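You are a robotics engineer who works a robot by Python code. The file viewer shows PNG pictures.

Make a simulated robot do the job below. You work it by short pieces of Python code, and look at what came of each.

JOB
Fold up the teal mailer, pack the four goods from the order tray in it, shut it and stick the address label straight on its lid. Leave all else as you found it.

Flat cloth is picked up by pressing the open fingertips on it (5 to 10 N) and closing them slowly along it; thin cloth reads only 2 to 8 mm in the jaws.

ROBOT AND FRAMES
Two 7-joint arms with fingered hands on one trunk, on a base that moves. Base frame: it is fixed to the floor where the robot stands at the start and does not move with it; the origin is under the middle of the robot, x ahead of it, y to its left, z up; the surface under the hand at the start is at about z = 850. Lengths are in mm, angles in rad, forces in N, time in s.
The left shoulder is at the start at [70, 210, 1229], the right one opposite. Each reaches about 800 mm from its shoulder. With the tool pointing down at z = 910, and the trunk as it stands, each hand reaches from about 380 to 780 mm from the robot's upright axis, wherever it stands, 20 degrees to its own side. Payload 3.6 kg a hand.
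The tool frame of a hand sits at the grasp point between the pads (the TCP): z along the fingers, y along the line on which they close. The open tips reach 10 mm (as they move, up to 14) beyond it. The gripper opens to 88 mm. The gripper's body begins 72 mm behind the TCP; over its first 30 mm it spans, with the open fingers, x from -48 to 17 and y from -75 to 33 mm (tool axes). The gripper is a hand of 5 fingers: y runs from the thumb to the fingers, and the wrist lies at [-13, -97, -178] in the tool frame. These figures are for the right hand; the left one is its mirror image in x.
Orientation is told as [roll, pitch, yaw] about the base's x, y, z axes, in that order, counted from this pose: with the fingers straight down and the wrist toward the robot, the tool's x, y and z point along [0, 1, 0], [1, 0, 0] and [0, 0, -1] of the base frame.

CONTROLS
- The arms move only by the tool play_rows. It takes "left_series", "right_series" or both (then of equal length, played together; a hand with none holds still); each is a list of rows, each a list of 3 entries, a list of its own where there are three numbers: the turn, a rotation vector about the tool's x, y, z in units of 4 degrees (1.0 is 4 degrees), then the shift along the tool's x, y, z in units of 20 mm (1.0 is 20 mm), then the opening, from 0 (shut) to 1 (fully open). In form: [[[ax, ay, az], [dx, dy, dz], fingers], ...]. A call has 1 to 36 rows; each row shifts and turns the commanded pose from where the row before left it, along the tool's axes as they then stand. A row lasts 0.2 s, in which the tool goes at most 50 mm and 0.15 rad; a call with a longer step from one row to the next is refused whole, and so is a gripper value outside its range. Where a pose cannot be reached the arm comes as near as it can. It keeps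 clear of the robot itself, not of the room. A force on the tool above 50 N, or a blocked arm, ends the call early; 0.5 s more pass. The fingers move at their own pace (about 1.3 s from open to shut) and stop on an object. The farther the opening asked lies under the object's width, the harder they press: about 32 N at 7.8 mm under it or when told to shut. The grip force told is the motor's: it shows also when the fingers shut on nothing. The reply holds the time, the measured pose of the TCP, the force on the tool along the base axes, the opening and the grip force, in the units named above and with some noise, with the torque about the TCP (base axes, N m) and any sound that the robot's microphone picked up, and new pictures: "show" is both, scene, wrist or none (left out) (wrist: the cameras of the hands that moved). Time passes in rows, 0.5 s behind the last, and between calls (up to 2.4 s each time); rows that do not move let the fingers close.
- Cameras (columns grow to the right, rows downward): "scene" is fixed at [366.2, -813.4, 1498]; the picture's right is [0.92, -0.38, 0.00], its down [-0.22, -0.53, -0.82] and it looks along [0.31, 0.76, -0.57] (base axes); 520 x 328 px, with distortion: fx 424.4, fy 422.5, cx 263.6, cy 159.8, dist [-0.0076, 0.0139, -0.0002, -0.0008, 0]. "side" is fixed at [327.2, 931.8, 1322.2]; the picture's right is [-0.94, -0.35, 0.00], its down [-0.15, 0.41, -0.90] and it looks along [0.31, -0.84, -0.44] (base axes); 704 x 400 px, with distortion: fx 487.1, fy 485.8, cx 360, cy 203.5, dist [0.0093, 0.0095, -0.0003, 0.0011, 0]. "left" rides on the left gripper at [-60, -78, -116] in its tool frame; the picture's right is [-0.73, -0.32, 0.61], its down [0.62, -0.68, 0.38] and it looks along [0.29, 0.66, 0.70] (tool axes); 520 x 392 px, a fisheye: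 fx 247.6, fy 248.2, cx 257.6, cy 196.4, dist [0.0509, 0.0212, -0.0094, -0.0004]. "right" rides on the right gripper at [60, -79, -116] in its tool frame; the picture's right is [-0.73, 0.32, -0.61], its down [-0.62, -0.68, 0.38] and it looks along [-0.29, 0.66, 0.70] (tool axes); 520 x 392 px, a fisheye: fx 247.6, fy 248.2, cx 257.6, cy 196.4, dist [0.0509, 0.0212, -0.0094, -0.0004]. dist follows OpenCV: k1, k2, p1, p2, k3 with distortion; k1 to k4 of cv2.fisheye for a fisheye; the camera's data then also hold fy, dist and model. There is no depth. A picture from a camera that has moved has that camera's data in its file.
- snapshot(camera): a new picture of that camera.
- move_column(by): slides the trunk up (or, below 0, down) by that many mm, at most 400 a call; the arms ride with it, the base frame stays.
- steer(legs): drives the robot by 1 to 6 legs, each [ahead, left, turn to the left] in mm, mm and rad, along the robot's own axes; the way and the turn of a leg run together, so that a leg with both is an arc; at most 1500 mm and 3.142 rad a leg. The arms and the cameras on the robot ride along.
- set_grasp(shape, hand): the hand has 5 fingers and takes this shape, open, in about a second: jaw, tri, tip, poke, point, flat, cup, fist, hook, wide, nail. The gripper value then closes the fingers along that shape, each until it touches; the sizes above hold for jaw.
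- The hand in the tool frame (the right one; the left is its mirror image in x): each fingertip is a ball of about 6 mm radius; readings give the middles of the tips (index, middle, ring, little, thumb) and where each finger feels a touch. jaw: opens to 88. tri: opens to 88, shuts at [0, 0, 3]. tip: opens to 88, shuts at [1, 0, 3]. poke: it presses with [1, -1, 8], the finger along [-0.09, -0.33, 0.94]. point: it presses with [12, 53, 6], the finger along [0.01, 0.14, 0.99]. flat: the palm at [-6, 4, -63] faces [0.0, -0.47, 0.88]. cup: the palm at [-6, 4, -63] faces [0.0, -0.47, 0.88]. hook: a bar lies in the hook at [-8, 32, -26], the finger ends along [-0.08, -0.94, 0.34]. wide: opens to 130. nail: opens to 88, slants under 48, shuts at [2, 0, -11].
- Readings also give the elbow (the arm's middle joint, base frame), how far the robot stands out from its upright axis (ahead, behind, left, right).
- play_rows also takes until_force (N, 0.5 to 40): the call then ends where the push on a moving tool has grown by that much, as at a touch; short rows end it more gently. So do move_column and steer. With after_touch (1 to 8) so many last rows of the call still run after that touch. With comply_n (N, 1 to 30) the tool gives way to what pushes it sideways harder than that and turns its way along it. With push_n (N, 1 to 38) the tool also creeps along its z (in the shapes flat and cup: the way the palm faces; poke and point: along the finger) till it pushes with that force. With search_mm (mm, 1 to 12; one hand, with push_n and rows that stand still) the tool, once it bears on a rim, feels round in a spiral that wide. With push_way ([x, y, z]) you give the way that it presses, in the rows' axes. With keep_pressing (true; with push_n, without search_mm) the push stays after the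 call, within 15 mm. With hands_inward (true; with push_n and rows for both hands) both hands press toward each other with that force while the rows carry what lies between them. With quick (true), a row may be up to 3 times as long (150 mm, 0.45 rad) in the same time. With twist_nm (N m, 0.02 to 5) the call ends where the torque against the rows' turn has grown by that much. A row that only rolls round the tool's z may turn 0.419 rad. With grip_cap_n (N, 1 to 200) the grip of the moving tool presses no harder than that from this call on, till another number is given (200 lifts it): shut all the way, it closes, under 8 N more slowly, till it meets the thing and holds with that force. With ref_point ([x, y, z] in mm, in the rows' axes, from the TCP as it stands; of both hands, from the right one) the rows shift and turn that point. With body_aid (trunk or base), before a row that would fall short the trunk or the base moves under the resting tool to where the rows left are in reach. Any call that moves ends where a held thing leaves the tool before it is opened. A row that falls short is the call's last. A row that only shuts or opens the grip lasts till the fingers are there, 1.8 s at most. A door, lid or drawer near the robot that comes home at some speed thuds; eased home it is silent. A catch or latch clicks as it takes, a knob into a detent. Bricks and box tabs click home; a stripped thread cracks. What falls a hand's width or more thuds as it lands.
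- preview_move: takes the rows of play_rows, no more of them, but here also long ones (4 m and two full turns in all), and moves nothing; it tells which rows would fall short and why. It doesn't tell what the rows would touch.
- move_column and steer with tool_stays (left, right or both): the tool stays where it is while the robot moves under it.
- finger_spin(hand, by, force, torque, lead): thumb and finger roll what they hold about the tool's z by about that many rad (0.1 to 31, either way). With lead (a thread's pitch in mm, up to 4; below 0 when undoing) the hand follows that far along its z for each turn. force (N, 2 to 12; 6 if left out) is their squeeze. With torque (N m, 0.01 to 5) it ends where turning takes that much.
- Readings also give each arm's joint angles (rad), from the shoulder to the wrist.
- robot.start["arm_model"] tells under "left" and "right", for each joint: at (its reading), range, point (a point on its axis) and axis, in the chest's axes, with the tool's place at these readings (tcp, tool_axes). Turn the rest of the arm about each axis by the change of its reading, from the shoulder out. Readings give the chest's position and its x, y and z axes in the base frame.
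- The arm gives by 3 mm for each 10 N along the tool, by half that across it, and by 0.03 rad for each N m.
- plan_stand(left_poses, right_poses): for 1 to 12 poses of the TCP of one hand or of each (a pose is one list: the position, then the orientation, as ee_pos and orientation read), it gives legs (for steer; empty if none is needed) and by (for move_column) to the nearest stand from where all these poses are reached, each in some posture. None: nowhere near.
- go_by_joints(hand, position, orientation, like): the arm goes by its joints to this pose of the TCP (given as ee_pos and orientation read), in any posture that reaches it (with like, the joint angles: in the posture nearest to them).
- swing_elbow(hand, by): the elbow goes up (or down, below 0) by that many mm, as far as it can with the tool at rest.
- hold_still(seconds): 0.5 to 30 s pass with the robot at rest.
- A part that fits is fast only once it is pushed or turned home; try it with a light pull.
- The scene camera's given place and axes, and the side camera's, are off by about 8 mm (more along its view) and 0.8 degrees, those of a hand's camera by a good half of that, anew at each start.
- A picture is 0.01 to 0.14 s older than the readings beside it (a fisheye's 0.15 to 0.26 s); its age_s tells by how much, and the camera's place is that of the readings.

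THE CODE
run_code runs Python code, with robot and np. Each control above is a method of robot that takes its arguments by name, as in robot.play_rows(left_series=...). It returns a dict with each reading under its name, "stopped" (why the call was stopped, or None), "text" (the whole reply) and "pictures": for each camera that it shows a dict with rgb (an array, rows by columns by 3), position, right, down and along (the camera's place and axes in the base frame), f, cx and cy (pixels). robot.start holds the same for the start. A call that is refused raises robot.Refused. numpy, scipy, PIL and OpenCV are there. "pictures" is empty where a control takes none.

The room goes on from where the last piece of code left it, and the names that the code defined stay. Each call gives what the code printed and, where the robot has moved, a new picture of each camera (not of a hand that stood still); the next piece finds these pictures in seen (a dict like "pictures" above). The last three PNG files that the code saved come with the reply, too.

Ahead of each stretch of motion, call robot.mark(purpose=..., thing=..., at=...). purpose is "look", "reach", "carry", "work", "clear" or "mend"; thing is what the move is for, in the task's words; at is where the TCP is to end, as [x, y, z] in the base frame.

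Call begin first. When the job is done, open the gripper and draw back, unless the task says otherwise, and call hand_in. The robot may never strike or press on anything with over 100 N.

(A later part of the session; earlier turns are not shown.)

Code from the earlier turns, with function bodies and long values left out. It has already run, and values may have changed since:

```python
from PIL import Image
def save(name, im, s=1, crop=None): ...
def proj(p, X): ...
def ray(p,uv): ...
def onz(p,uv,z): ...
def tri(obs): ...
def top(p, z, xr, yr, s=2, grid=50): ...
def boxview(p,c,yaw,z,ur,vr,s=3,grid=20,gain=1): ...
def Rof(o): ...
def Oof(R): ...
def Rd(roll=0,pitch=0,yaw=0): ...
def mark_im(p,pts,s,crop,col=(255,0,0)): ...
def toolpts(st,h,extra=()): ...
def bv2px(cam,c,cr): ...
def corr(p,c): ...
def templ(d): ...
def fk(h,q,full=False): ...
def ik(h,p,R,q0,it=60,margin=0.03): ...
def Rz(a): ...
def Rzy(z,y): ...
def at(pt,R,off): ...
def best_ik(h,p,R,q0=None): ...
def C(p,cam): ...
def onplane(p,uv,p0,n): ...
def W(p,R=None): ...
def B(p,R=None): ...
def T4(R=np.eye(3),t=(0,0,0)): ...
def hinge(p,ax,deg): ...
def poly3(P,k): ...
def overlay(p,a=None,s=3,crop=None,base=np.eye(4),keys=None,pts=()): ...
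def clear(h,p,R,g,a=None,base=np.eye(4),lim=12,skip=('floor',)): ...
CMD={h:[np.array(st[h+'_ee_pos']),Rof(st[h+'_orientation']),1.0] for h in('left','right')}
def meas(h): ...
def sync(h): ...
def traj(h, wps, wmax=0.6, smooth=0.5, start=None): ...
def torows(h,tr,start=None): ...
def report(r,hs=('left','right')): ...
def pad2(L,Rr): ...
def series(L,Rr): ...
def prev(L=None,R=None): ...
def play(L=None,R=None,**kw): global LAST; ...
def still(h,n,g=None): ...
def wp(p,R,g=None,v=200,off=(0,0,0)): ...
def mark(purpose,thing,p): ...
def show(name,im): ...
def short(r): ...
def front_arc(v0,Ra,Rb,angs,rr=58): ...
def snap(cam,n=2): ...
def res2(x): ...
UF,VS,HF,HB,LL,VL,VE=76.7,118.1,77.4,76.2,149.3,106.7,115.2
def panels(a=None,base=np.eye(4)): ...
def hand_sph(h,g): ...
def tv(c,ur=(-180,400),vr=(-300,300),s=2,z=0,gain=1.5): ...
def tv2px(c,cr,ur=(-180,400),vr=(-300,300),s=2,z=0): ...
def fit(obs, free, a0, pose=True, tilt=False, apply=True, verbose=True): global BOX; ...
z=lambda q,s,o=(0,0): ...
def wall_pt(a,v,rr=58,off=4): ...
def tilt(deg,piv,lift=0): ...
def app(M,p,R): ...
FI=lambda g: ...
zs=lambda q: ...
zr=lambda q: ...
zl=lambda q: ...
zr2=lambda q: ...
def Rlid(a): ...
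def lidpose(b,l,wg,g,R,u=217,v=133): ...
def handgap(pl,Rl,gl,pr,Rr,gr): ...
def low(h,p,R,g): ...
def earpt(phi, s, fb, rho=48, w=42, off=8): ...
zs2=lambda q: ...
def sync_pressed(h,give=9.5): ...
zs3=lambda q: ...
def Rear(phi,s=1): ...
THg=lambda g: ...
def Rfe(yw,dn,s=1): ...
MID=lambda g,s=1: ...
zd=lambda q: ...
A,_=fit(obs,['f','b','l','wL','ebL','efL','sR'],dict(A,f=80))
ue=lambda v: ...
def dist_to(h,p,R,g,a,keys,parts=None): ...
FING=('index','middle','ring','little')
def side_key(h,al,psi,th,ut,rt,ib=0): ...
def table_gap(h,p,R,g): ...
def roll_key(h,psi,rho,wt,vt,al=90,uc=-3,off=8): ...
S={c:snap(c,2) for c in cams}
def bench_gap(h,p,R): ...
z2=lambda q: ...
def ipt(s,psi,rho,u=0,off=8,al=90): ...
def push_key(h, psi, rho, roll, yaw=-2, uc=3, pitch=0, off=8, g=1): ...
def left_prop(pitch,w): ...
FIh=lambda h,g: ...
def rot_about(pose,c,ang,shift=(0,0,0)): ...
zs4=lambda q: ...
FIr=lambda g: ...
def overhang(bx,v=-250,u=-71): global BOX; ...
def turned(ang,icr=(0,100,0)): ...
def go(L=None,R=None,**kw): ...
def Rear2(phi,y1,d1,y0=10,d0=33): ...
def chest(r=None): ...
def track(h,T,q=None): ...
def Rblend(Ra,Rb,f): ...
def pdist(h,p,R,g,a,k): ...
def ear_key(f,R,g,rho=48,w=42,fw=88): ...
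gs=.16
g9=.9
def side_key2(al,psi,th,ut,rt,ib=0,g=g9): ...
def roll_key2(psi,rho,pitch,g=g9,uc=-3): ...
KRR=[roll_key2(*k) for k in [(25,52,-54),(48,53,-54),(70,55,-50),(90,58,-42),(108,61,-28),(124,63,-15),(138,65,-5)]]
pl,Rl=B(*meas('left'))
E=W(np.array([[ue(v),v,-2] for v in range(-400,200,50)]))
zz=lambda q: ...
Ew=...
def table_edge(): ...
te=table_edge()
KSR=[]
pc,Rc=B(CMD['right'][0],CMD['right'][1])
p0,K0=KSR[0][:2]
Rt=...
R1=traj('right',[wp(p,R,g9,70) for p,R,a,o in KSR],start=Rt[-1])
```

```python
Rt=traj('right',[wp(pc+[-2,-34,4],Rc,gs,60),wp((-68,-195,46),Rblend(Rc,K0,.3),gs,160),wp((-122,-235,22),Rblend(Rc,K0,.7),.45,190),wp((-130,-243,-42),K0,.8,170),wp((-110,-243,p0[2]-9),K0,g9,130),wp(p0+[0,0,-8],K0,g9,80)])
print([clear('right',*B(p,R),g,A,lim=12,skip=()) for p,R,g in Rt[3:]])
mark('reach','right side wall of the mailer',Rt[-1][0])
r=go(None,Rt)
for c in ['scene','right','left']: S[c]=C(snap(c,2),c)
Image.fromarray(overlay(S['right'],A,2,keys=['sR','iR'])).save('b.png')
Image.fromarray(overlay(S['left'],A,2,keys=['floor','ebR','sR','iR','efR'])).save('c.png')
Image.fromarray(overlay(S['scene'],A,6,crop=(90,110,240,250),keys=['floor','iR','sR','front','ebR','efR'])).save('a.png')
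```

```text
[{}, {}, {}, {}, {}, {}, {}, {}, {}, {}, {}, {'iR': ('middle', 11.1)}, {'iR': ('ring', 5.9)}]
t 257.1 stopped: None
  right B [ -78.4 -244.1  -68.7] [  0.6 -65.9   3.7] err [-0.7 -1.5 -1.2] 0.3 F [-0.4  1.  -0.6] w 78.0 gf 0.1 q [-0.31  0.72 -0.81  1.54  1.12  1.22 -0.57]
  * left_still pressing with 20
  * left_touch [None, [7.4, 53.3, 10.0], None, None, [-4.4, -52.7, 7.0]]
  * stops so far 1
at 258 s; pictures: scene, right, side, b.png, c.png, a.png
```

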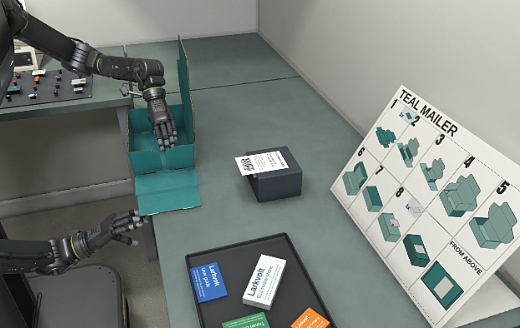

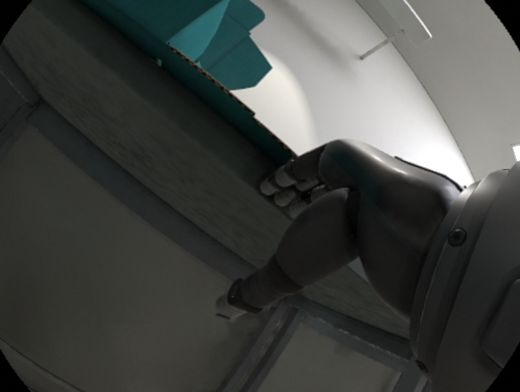

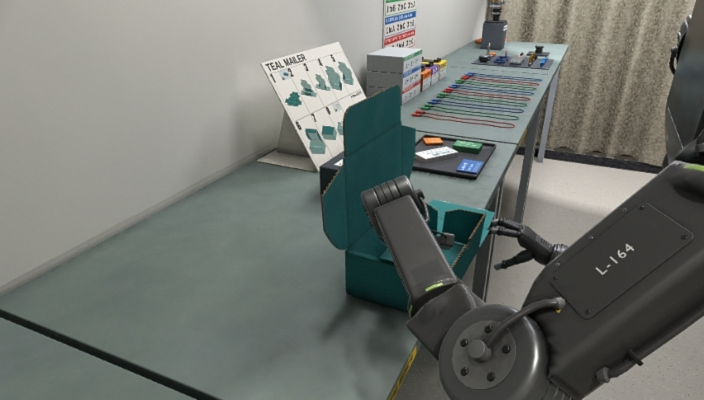

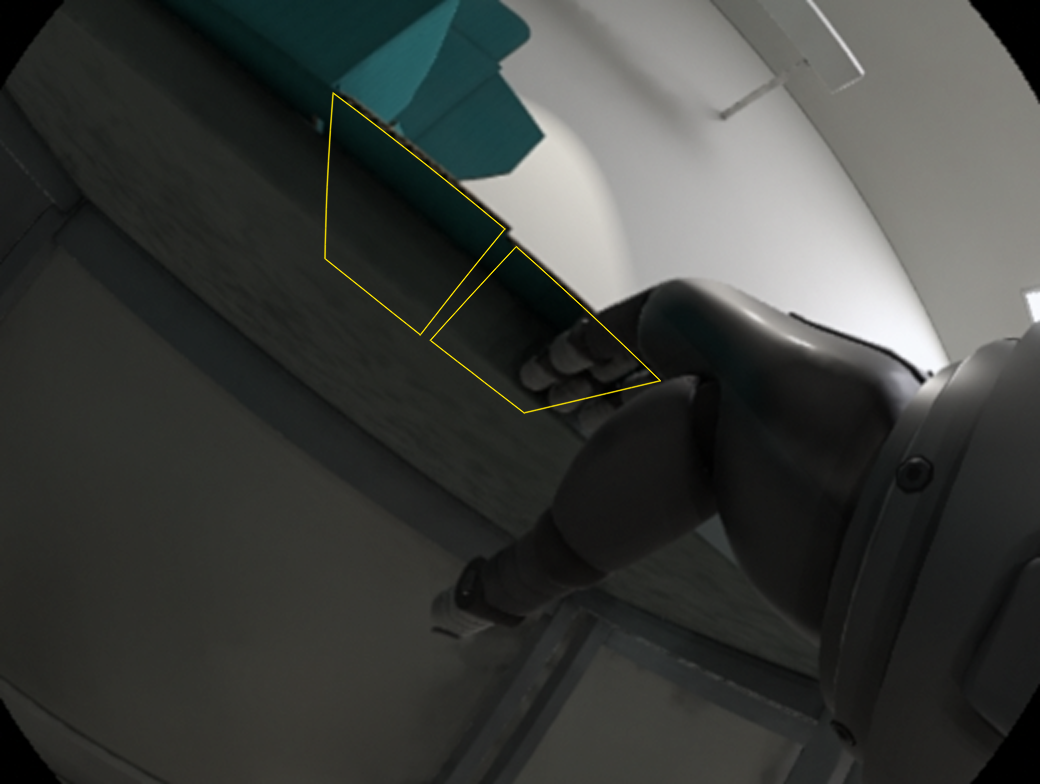

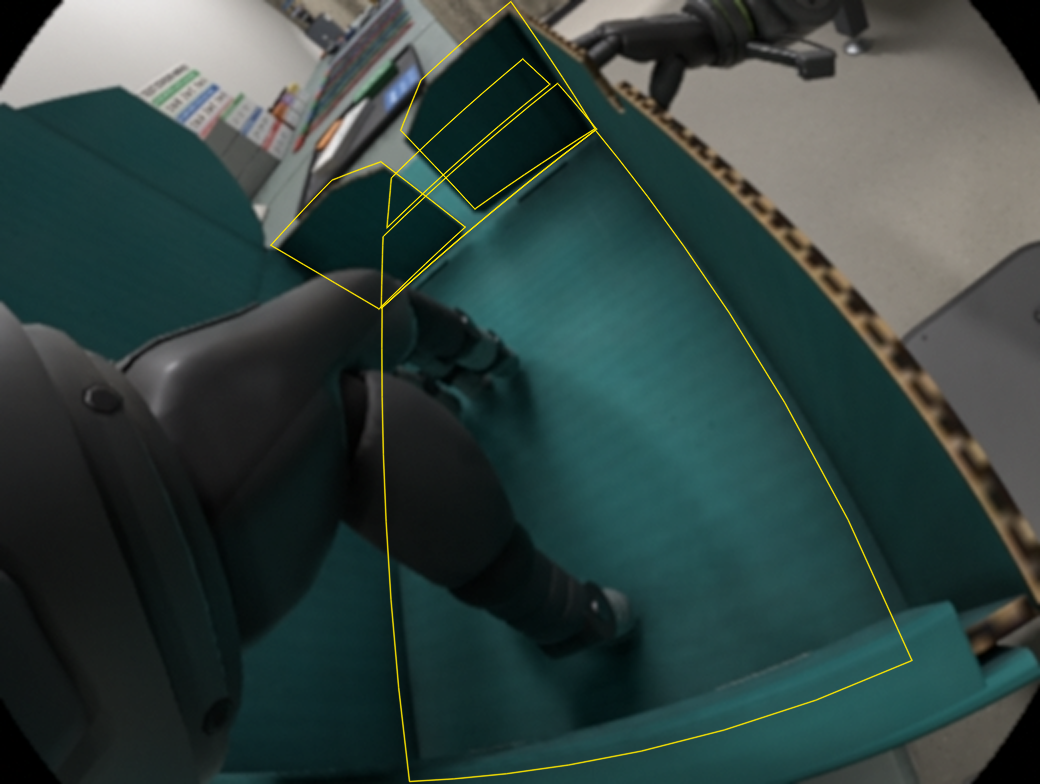

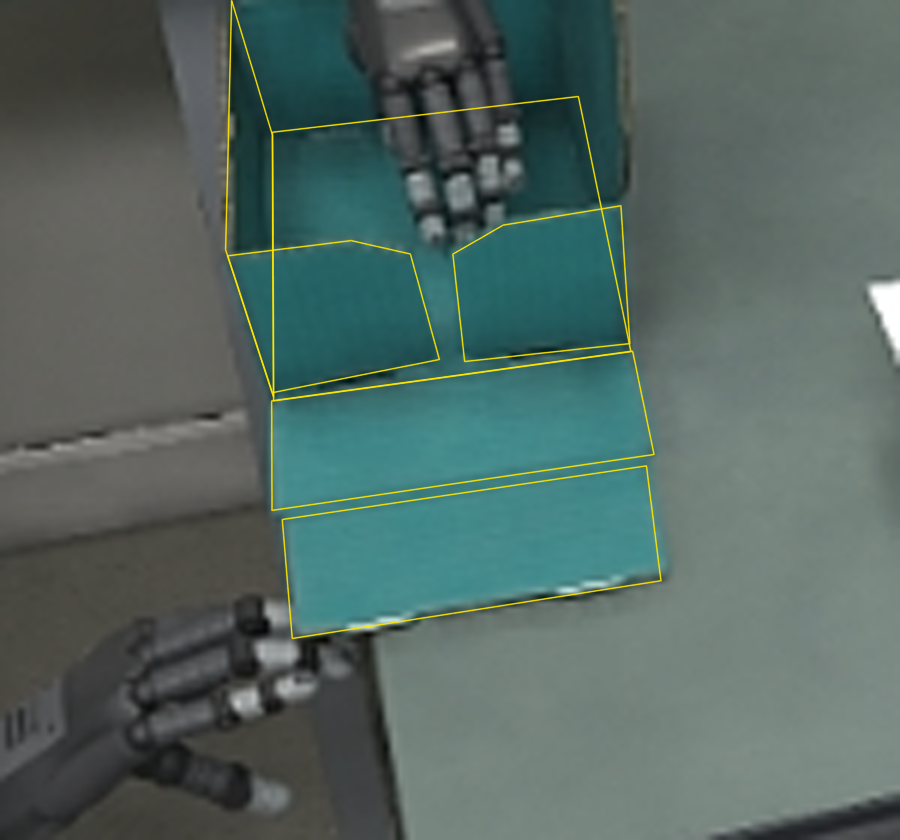

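```python
R1=traj('right',[wp(p,R,g9,70) for p,R,a,o in KSR])
R2=traj('right',[wp(p,R,g9,50) for p,R,g,a in KRR],start=R1[-1])
print(len(R1),len(R2));pv=prev(None,(R1+R2)[:36])
if 'every row' in pv['text']:
    mark('work','right side wall of the mailer (raise it)',R1[-1][0])
    r=go(None,R1);print(r['left_force'])
    for c in ['scene','right','left']: S[c]=C(snap(c,1),c)
    a=KSR[-1][2]
    Image.fromarray(overlay(S['right'],a,2,keys=['sR','iR','front'])).save('b.png')
    Image.fromarray(overlay(S['left'],a,2,keys=['floor','ebR','sR','iR','efR'])).save('c.png')
```

```text
19 15
preview 0 34 every row is in reach
right fingertips at the last pose, as now bent (base frame): [[465.0, 160.0, 889.0], [479.0, 159.0, 889.0], [494.0, 156.0, 892.0], [505.0, 152.0, 906.0], [458.0, 70.0, 881.0]]
t 264.3 stopped: None
  right B [ -10.4 -155.1  103.1] [  0.1 -47.9  89. ] err [ 2.2 -2.  -0.8] 0.1 F [-0.  -0.5  0.4] w 78.4 gf 0.0 q [ 0.59  1.1  -1.02  1.68 -0.34  0.98  1.26]
  * left_still pressing with 20
  * left_touch [None, [8.0, 52.3, 8.6], None, None, [-3.8, -52.2, 6.1]]
  * right_touch [[8.6, 54.5, 6.7], None, None, None, None]
  * stops so far 1
[-1.0, 3.5, 20.4]
at 265 s; pictures: scene, right, side, b.png, c.png
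```

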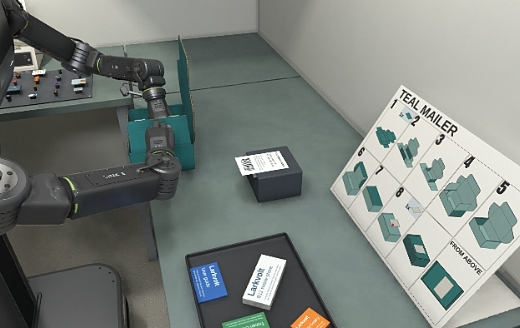

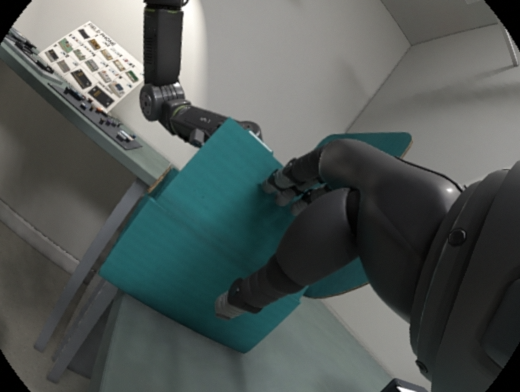

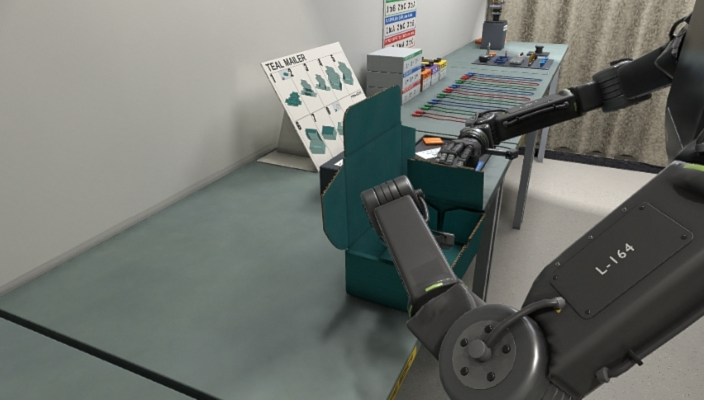

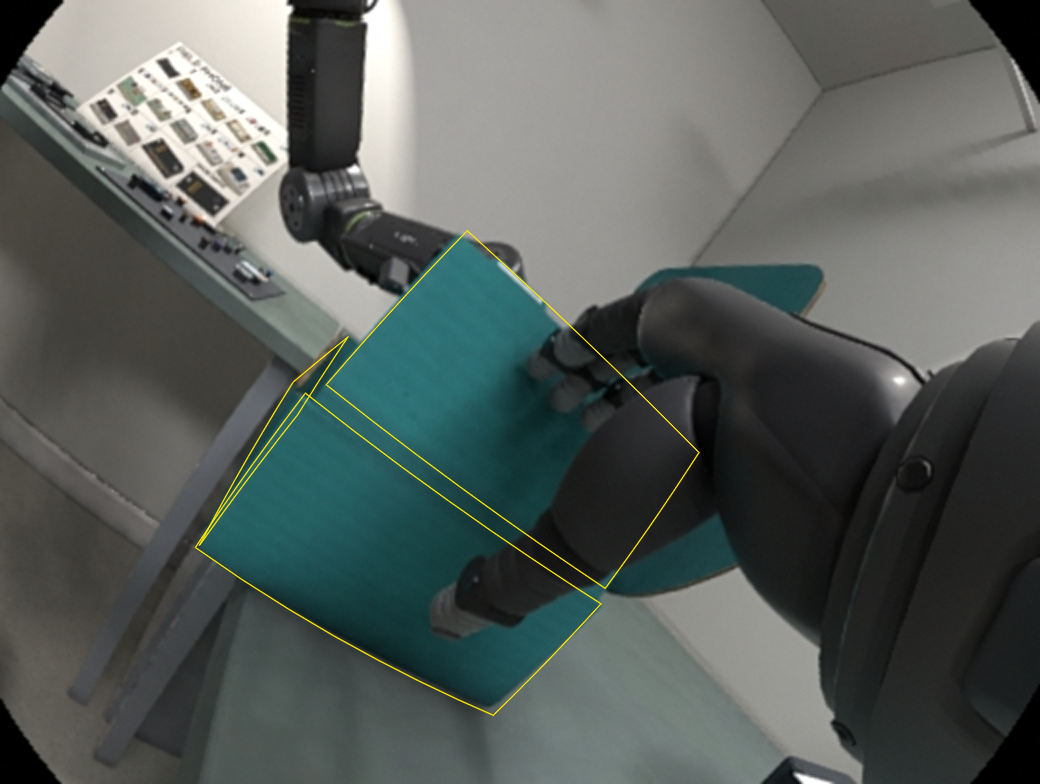

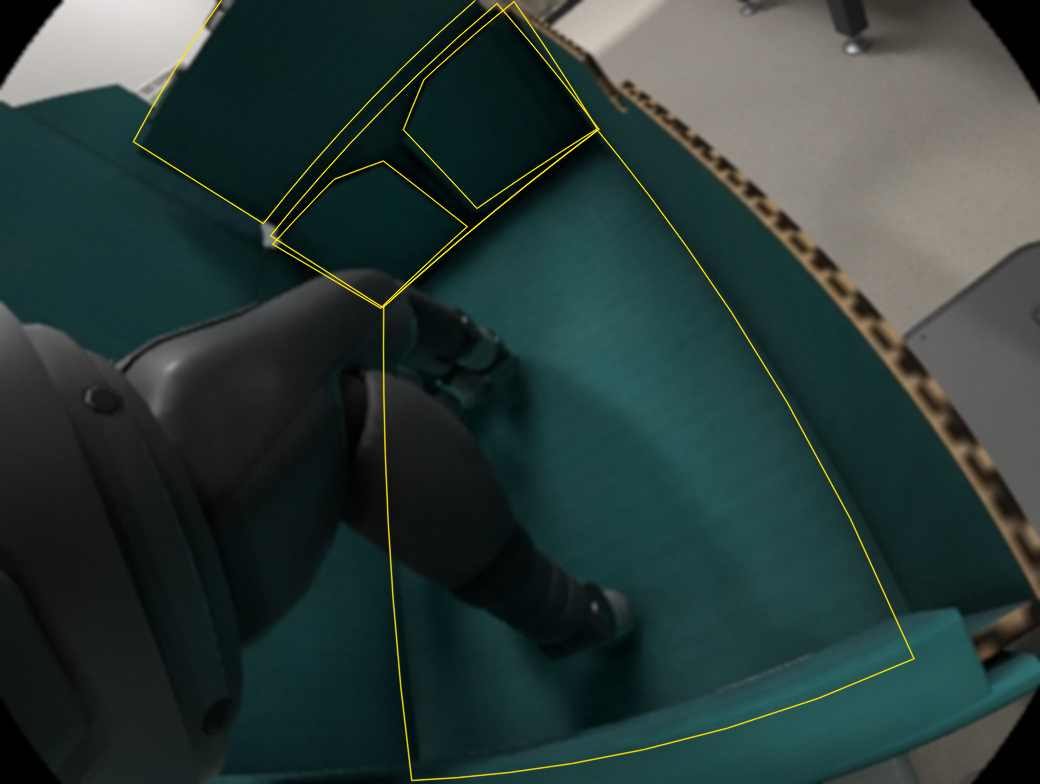

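```python
A['sR']=90
R2=traj('right',[wp(p,R,g9,50) for p,R,g,a in KRR])
mark('work','right inner wall of the mailer (roll it over)',R2[-1][0])
r=go(None,R2);print(r['left_force'],r['right_fingertips'])
for c in ['scene','right','left']: S[c]=C(snap(c,1),c)
a=KRR[-1][3]
Image.fromarray(overlay(S['right'],a,2,keys=['sR','stR','front'])).save('b.png')
Image.fromarray(overlay(S['left'],a,2,keys=['floor','iR'])).save('c.png')
```

```text
t 268.6 stopped: None
  right B [ -12.2 -107.9   36.9] [ 0.  -5.3 90. ] err [-0.2 -0.6  0.9] 0.3 F [ 0.2 -0.1  2.8] w 78.5 gf 0.1 q [ 1.2   0.95 -1.66  1.88 -1.34  0.69  2.28]
  * left_still pressing with 20
  * left_touch [None, [8.3, 53.1, 8.6], None, None, [-3.6, -51.9, 5.5]]
  * right_touch [[5.1, 42.2, 6.4], [-8.9, 42.8, 6.5], None, None, None]
  * stops so far 1
[-0.3, 3.3, 20.2] [[5.7, 46.5, 2.8], [-8.5, 45.8, 2.6], [-23.1, 44.7, -0.3], [-35.7, 44.4, -14.7], [-0.6, -45.9, 3.0]]
at 269 s; pictures: scene, right, side, b.png, c.png
```

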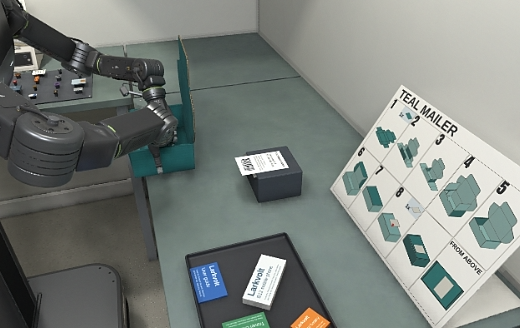

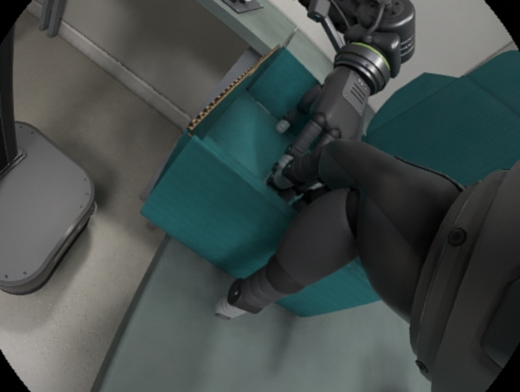

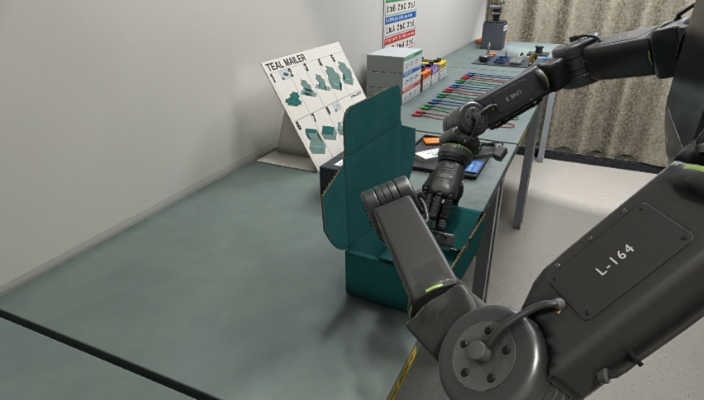

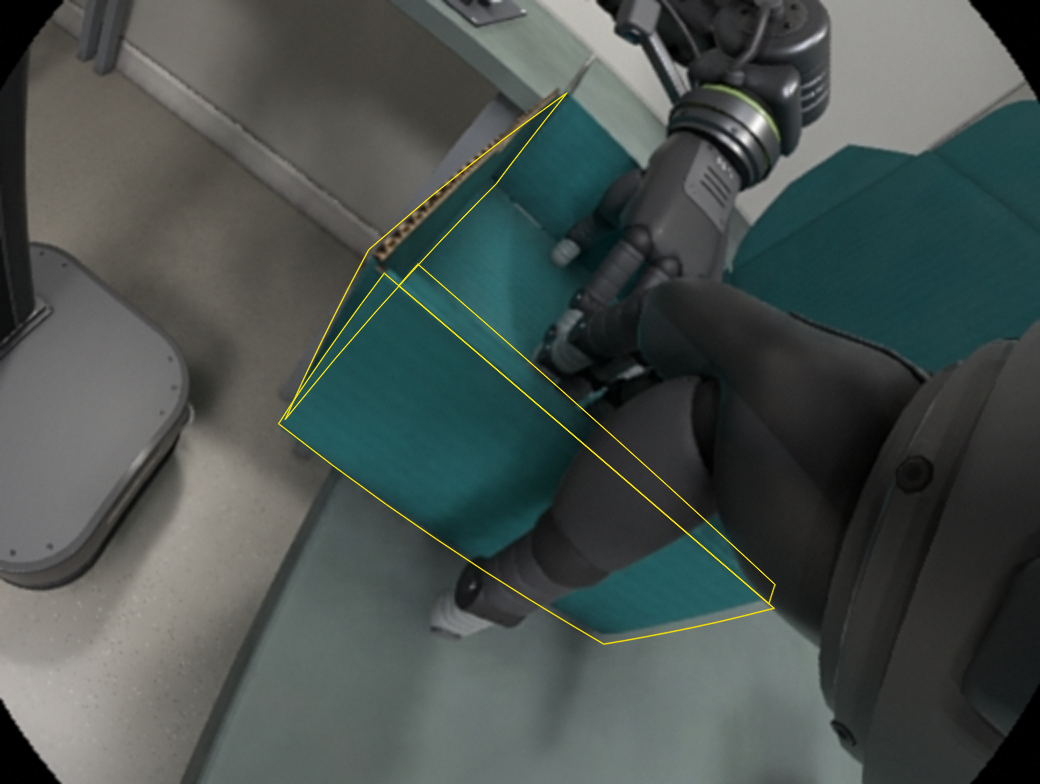

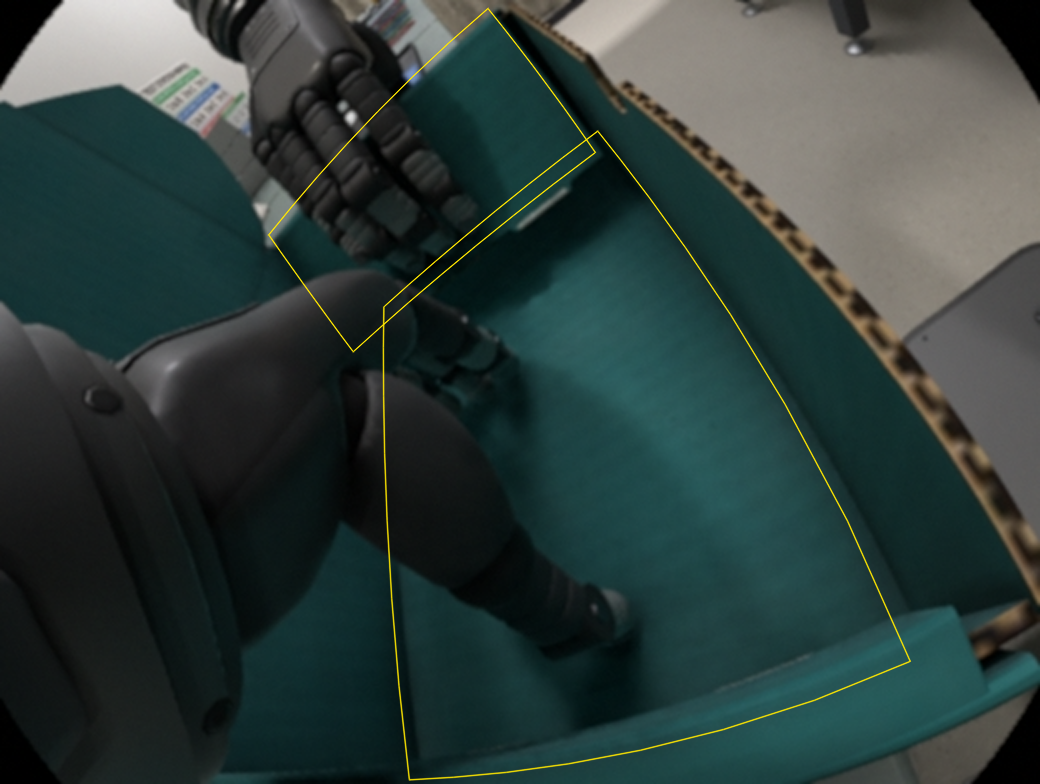

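```python
mark('work','right inner wall of the mailer (squeeze the tabs home)',W((-12,-124,32)))
r=play(None,still('right',1,0.0)+still('right',4,0.0),grip_cap_n=20);print(r['right_fingertips'],r['left_force'])
if r['stopped'] is None:
    T=traj('right',[wp([-12,-119,31],Rd(0,-3,90),0,8)])
    r=play(None,T+[T[-1]]*2,grip_cap_n=40);print(r['right_fingertips'],r['left_force'])
for c in ['right','left']: S[c]=C(snap(c,2),c)
p=dict(S['left']);p['rgb']=np.clip(p['rgb']*2.4,0,255).astype(np.uint8)
Image.fromarray(overlay(p,dict(A,iR=180),5,crop=(140,0,330,180),keys=['floor'])).save('c.png')
```

```text
t 274.2 stopped: None
  right B [ -12.6 -109.6   34.9] [ 0.2 -5.1 90. ] err [-0.6 -2.2 -1.1] 0.2 F [ 0.2 -4.3 -0.5] w 52.5 gf 13.0 q [ 1.2   0.95 -1.66  1.87 -1.34  0.69  2.28]
  * left_mean force [-0.6, 2.34, 20.34]
  * left_still pressing with 20
  * left_touch [None, [8.2, 52.1, 10.2], None, None, [-2.5, -51.9, 6.9]]
  * right_mean force [0.01, 0.09, 1.11]
  * right_touch [[4.1, 38.2, 6.5], None, None, None, [-0.2, -9.6, 2.0]]
  * stops so far 1
[[5.8, 42.3, 3.9], [-9.1, 44.3, 3.3], [-23.3, 41.9, -0.2], [-35.9, 42.3, -13.5], [-0.8, -15.1, 1.6]] [-0.4, 2.8, 21.5]
t 277.1 stopped: None
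  right B [ -11.9 -122.2   32.1] [ 0.1 -3.  90. ] err [ 0.1 -3.2  1.1] 0.1 F [-1.7 -6.1  4.3] w 25.5 gf 31.8 q [ 1.2   0.96 -1.67  1.87 -1.36  0.72  2.27]
  * left_mean force [0.88, 2.74, 20.72]
  * left_still pressing with 20
  * left_touch [None, [7.2, 52.4, 8.4], None, None, [-3.1, -52.2, 7.3]]
  * right_mean force [-2.23, -5.25, 4.91]
  * right_touch [[5.0, 26.1, 2.8], [-9.0, 26.6, 3.1], [-23.2, 26.3, 1.1], None, [0.3, 1.9, 1.5]]
  * stops so far 1
[[4.9, 29.3, 3.4], [-8.9, 29.8, 2.7], [-22.5, 28.7, 0.1], [-35.8, 30.9, -9.7], [-0.7, -1.2, 1.3]] [0.9, 3.6, 21.4]
at 278 s; pictures: scene, right, side, c.png
```

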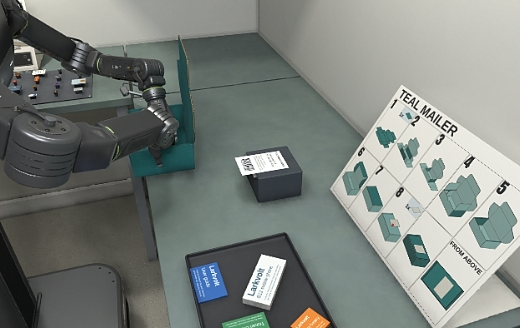

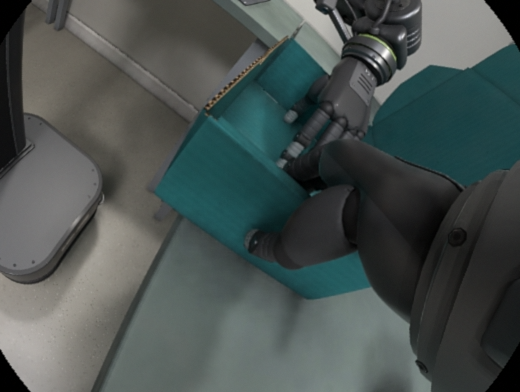

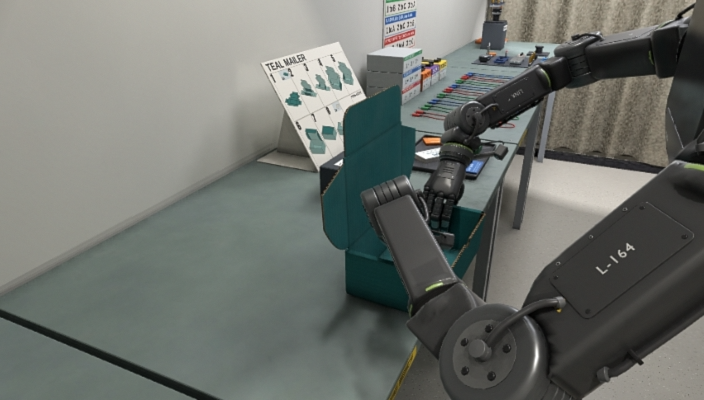

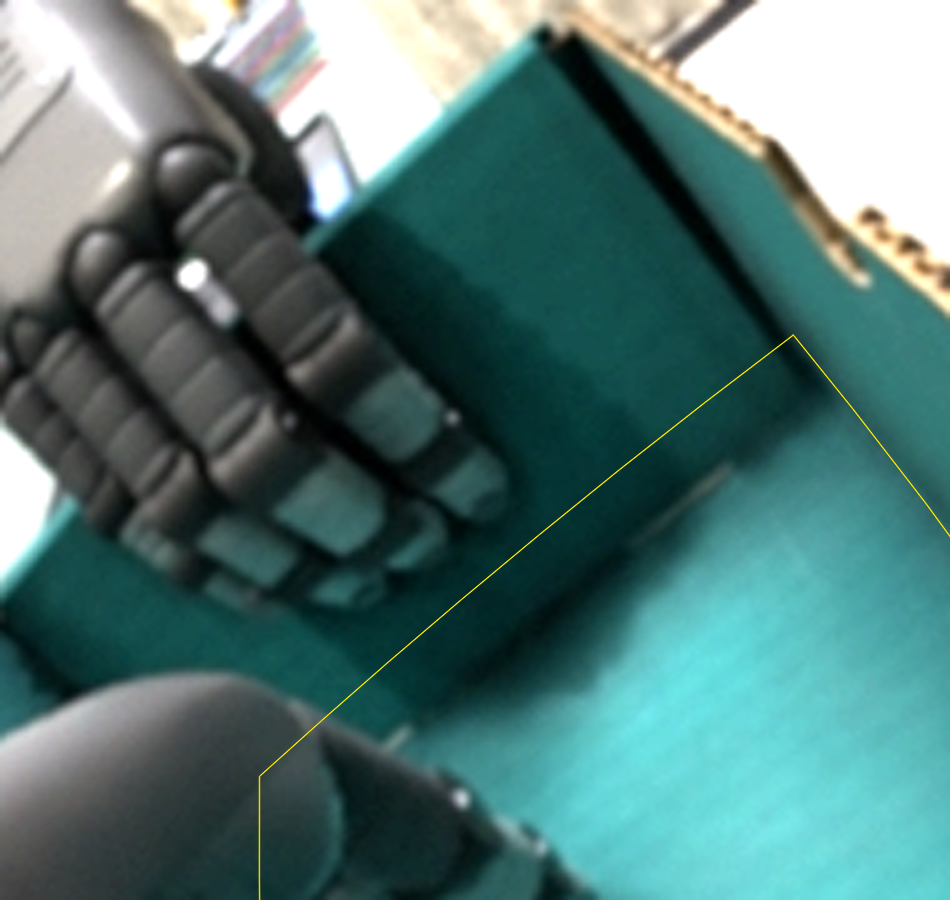

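```python
T=traj('right',[wp([-12,-128,34],Rd(0,-12,90),0,5)])
r=play(None,T+[T[-1]]*5,until_force=18);print(r['right_fingertips'],r['left_force'])
for c in ['right','left']: S[c]=C(snap(c,3),c)
p=dict(S['left']);p['rgb']=np.clip(p['rgb']*2.4,0,255).astype(np.uint8)
Image.fromarray(overlay(p,dict(A,iR=180),5,crop=(140,0,330,180),keys=['floor'])).save('c.png')
```

```text
t 283.1 stopped: None
  right B [ -12.2 -128.8   31.7] [  0.2 -10.1  91. ] err [-0.2 -0.8 -2.3] 2.1 F [-1.4  6.4  0.4] w 10.2 gf 31.6 q [ 1.1   1.01 -1.58  1.83 -1.15  0.7   2.02]
  * left_mean force [0.19, 1.48, 20.58]
  * left_still pressing with 20
  * left_touch [None, [7.9, 53.1, 8.8], None, None, [-4.0, -51.2, 7.4]]
  * right_mean force [-0.77, 6.22, 0.12]
  * right_touch [[5.3, 17.8, 1.7], [-8.5, 16.9, 1.3], [-23.3, 18.7, -0.9], [-39.4, 25.7, -43.1], [-0.1, 7.5, 2.6]]
  * stops so far 1
[[5.0, 20.1, 2.2], [-9.2, 22.2, 2.4], [-23.0, 22.7, 0.2], [-36.6, 26.1, -11.6], [-0.1, 4.4, 1.0]] [0.7, 1.8, 20.7]
at 284 s; pictures: scene, right, side, c.png
```

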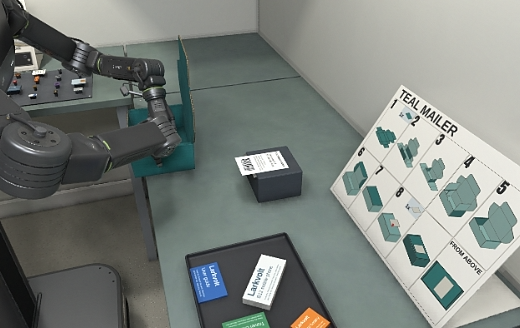

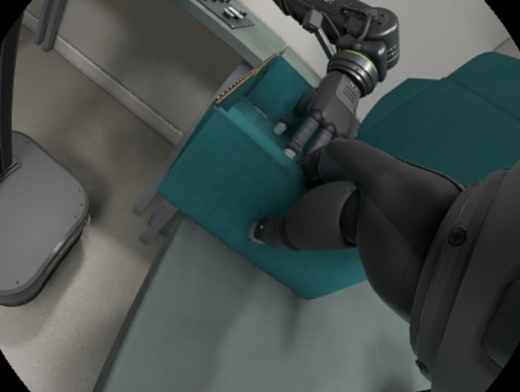

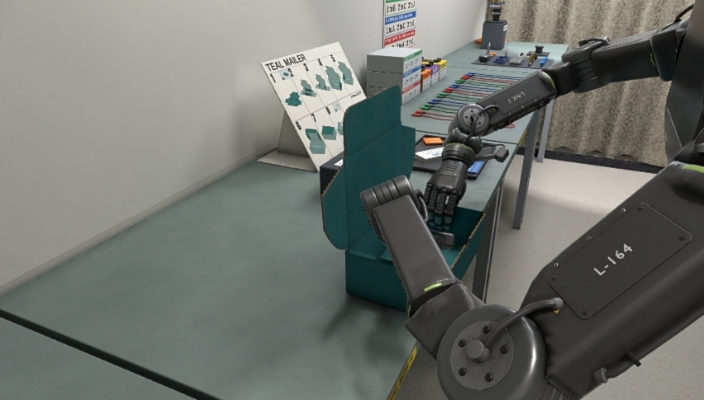

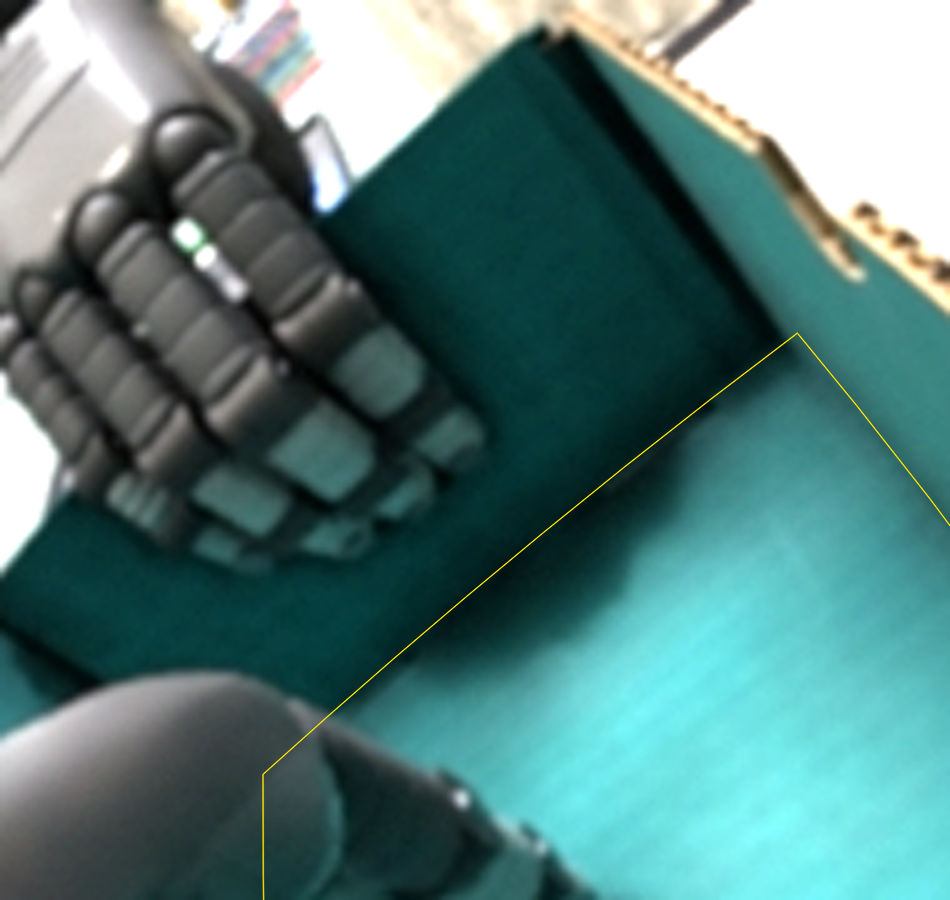

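```python
T=traj('right',[wp([-12,-124.5,32],Rd(0,-3,90),0,8)],wmax=.15)
T2=traj('right',[wp([-12,-116,35],Rd(0,-3,90),.45,20)],start=T[-1])
r=play(None,T+T2);print(r['right_fingertips'],r['left_force'])
for c in ['scene','side','right','left']: S[c]=C(snap(c,3),c)
p=dict(S['left']);p['rgb']=np.clip(p['rgb']*2.4,0,255).astype(np.uint8)
A.update(iR=180,efR=90,f=86)
Image.fromarray(overlay(p,A,5,crop=(140,0,330,180),keys=['floor'])).save('c.png')
Image.fromarray(overlay(S['side'],A,3,crop=(270,60,530,330),keys=['lid','tuck','wL','wR','sL','front'])).save('a.png')
```

```text
t 288.7 stopped: None
  right B [ -11.2 -117.3   33.7] [-0.1 -2.9 90.2] err [ 0.8 -1.3 -1.3] 0.3 F [-0.2  0.2  0.3] w 54.2 gf 0.0 q [ 1.24  0.96 -1.7   1.88 -1.36  0.7   2.3 ]
  * left_still pressing with 20
  * left_touch [None, [8.0, 53.0, 10.5], None, None, [-3.2, -52.5, 7.0]]
  * stops so far 1
[[5.7, 36.2, 3.0], [-9.5, 36.5, 3.3], [-22.8, 34.9, -0.6], [-36.4, 35.4, -9.9], [0.7, -25.5, 0.6]] [1.3, -0.2, 20.9]
at 290 s; pictures: scene, right, side, c.png, a.png
```

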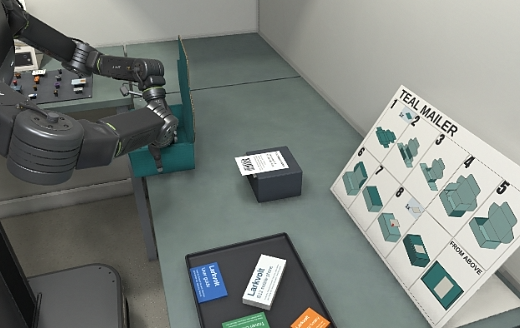

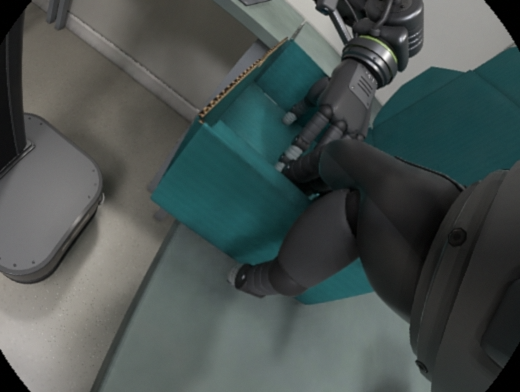

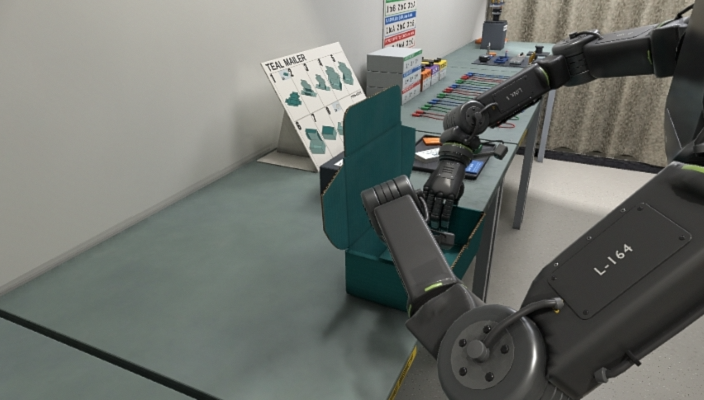

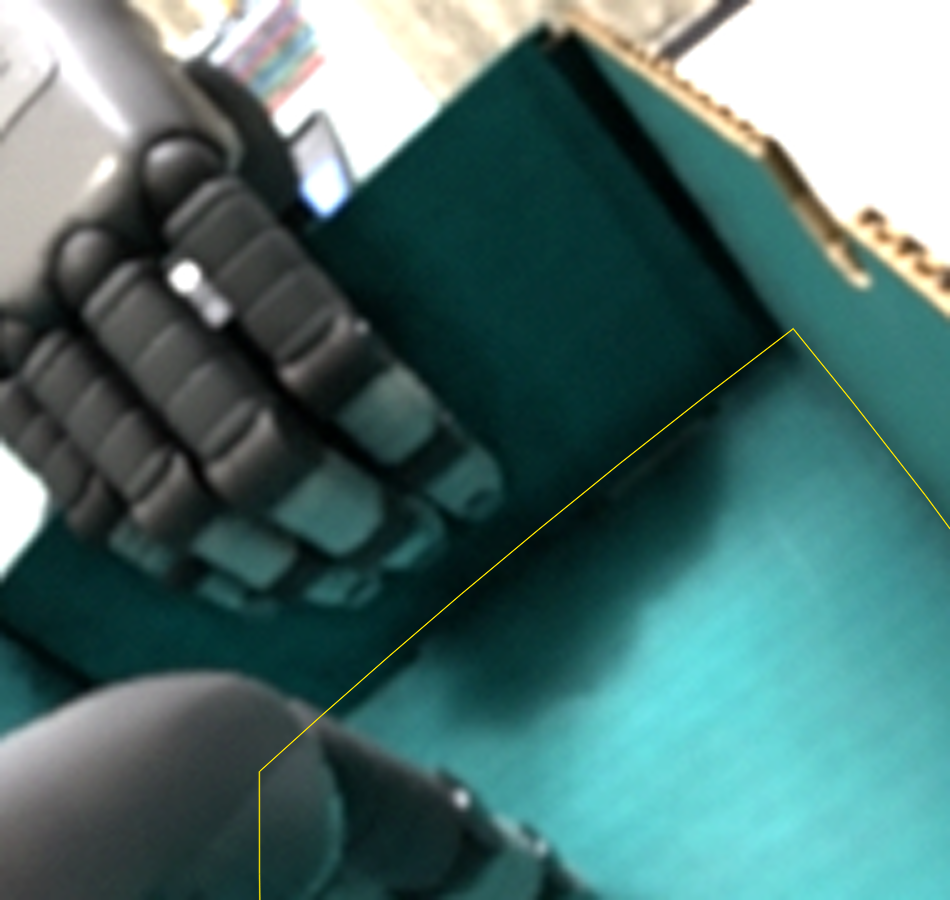

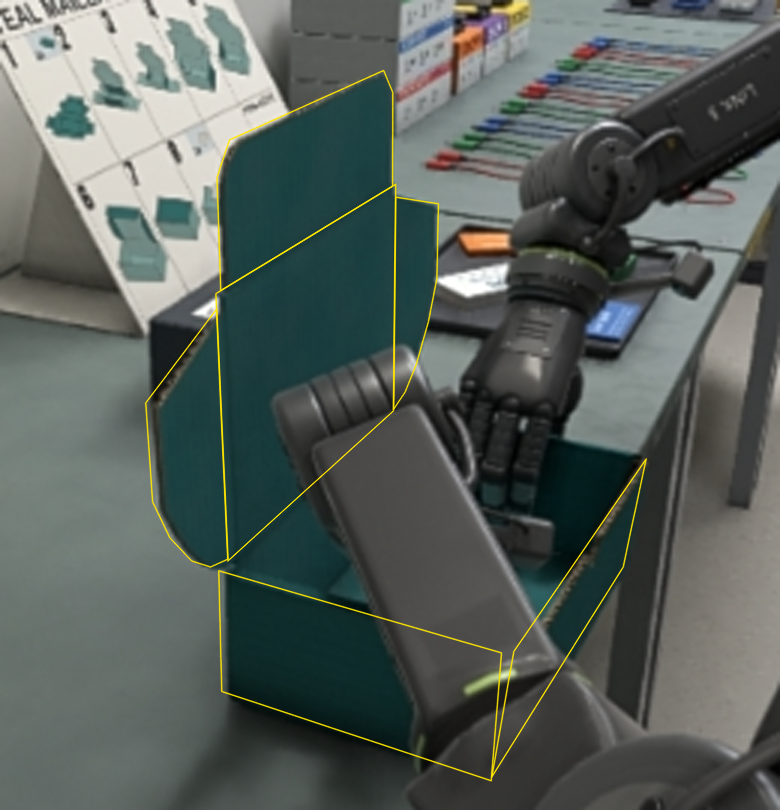

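```python
A.update(b=88,l=.5,wL=1,wR=1,t=0)
U1=UF+HB;U2=U1+LL
def wing_key(h,phi,l,R,g,hh=58,rho=48,a0=None):
    s=1 if h=='left' else -1;k='wL' if s>0 else 'wR';a={**(a0 or A),'l':l,k:phi};M=panels(a)[k][0];off=40.
    for it in range(12):
        p=M[:3,:3]@np.array([U1+hh,s*(VL+rho),-off])+M[:3,3]-R@FIh(h,g);D,lb,X,s_=pdist(h,p,R,g,a,k)
        if D<.3: break
        off-=D
    return p,R,a,off,lb,X
KW=[]
for phi,l,yw in [(-10,0,96),(8,5,96),(25,10,94),(45,10,91),(65,7,88),(82,4,86),(95,3,85)]:
    k=wing_key('right',phi,l,Rd(0,-50,yw),gs);KW.append(k);print(phi,k[0].round(),round(k[3]),k[4],k[5].round(),clear('right',k[0],k[1],gs,k[2],lim=12,skip=('wR',)))
pc,Rc=B(CMD['right'][0],CMD['right'][1]);p0=KW[0][0]
Rt=traj('right',[wp(pc+[0,-3,62],Rd(0,-12,90),.45,150),wp((10,-175,122),Rd(0,-30,92),.3,190),wp((62,-212,130),Rd(0,-45,95),gs,190),wp((p0[0]+4,-205,p0[2]),KW[0][1],gs,140),wp(p0,KW[0][1],gs,100)])
for p,R,g in Rt: print(B(p).round(0),round(g,2),clear('right',*B(p,R),g,A,lim=12,skip=()))
Rt2=traj('right',[wp(k[0],k[1],gs,70) for k in KW[1:]],start=Rt[-1])
prev(None,Rt+Rt2);print([q.round(2) for q,e in track('right',[Rt[-1],Rt2[-1]])])
```

```text
-10 [ 110. -161.  125.] 14 index [ 105. -174.  174.] {}
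8 [  84. -165.  126.] 8 index [  78. -155.  134.] {}
25 [  64. -163.  123.] 8 index [  58. -154.  132.] {}
45 [  48. -156.  121.] 8 index [  43. -146.  130.] {}
65 [  39. -145.  122.] 8 index [  34. -134.  130.] {}
82 [  35. -132.  124.] 8 index [  31. -121.  132.] {}
95 [  34. -122.  125.] 8 middle [  44. -112.  133.] {}
[ -12. -117.   52.] 0.45 {'stR': ('little', 11.9), 'iR': ('little', 10.6)}
[ -12. -119.   79.] 0.45 {'stR': ('index', 10.8), 'iR': ('middle', 10.0)}
[  -8. -129.  100.] 0.43 {}
[  -0. -149.  111.] 0.37 {}
[  10. -170.  120.] 0.31 {}
[  29. -188.  125.] 0.25 {'wR': ('little', 9.8)}
[  52. -204.  128.] 0.19 {'wR': ('ring', 11.6)}
[  78. -209.  128.] 0.16 {}
[ 103. -205.  126.] 0.16 {}
[ 111. -191.  125.] 0.16 {}
[ 111. -172.  125.] 0.16 {}
[ 110. -161.  125.] 0.16 {}
preview 0 21 right hand would fall short: row 9 (row 9: joint 6 at its end (1 is at the shoulder); short by 21.0 mm and 0.035 rad; another posture of the arm reaches the last pose; with body_aid the robot looks for a place from which the rows are in reach)
right fingertips at the last pose, as now bent (base frame): [[507.0, 114.0, 995.0], [520.0, 111.0, 995.0], [534.0, 106.0, 997.0], [544.0, 97.0, 1005.0], [504.0, 80.0, 956.0]]
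[array([ 1.22,  0.75, -1.67,  0.94,  0.  ,  1.38,  1.15]), array([ 1.12,  1.05, -1.64,  1.61,  0.07,  0.86,  1.03])]
at 292 s; pictures: scene, side
```

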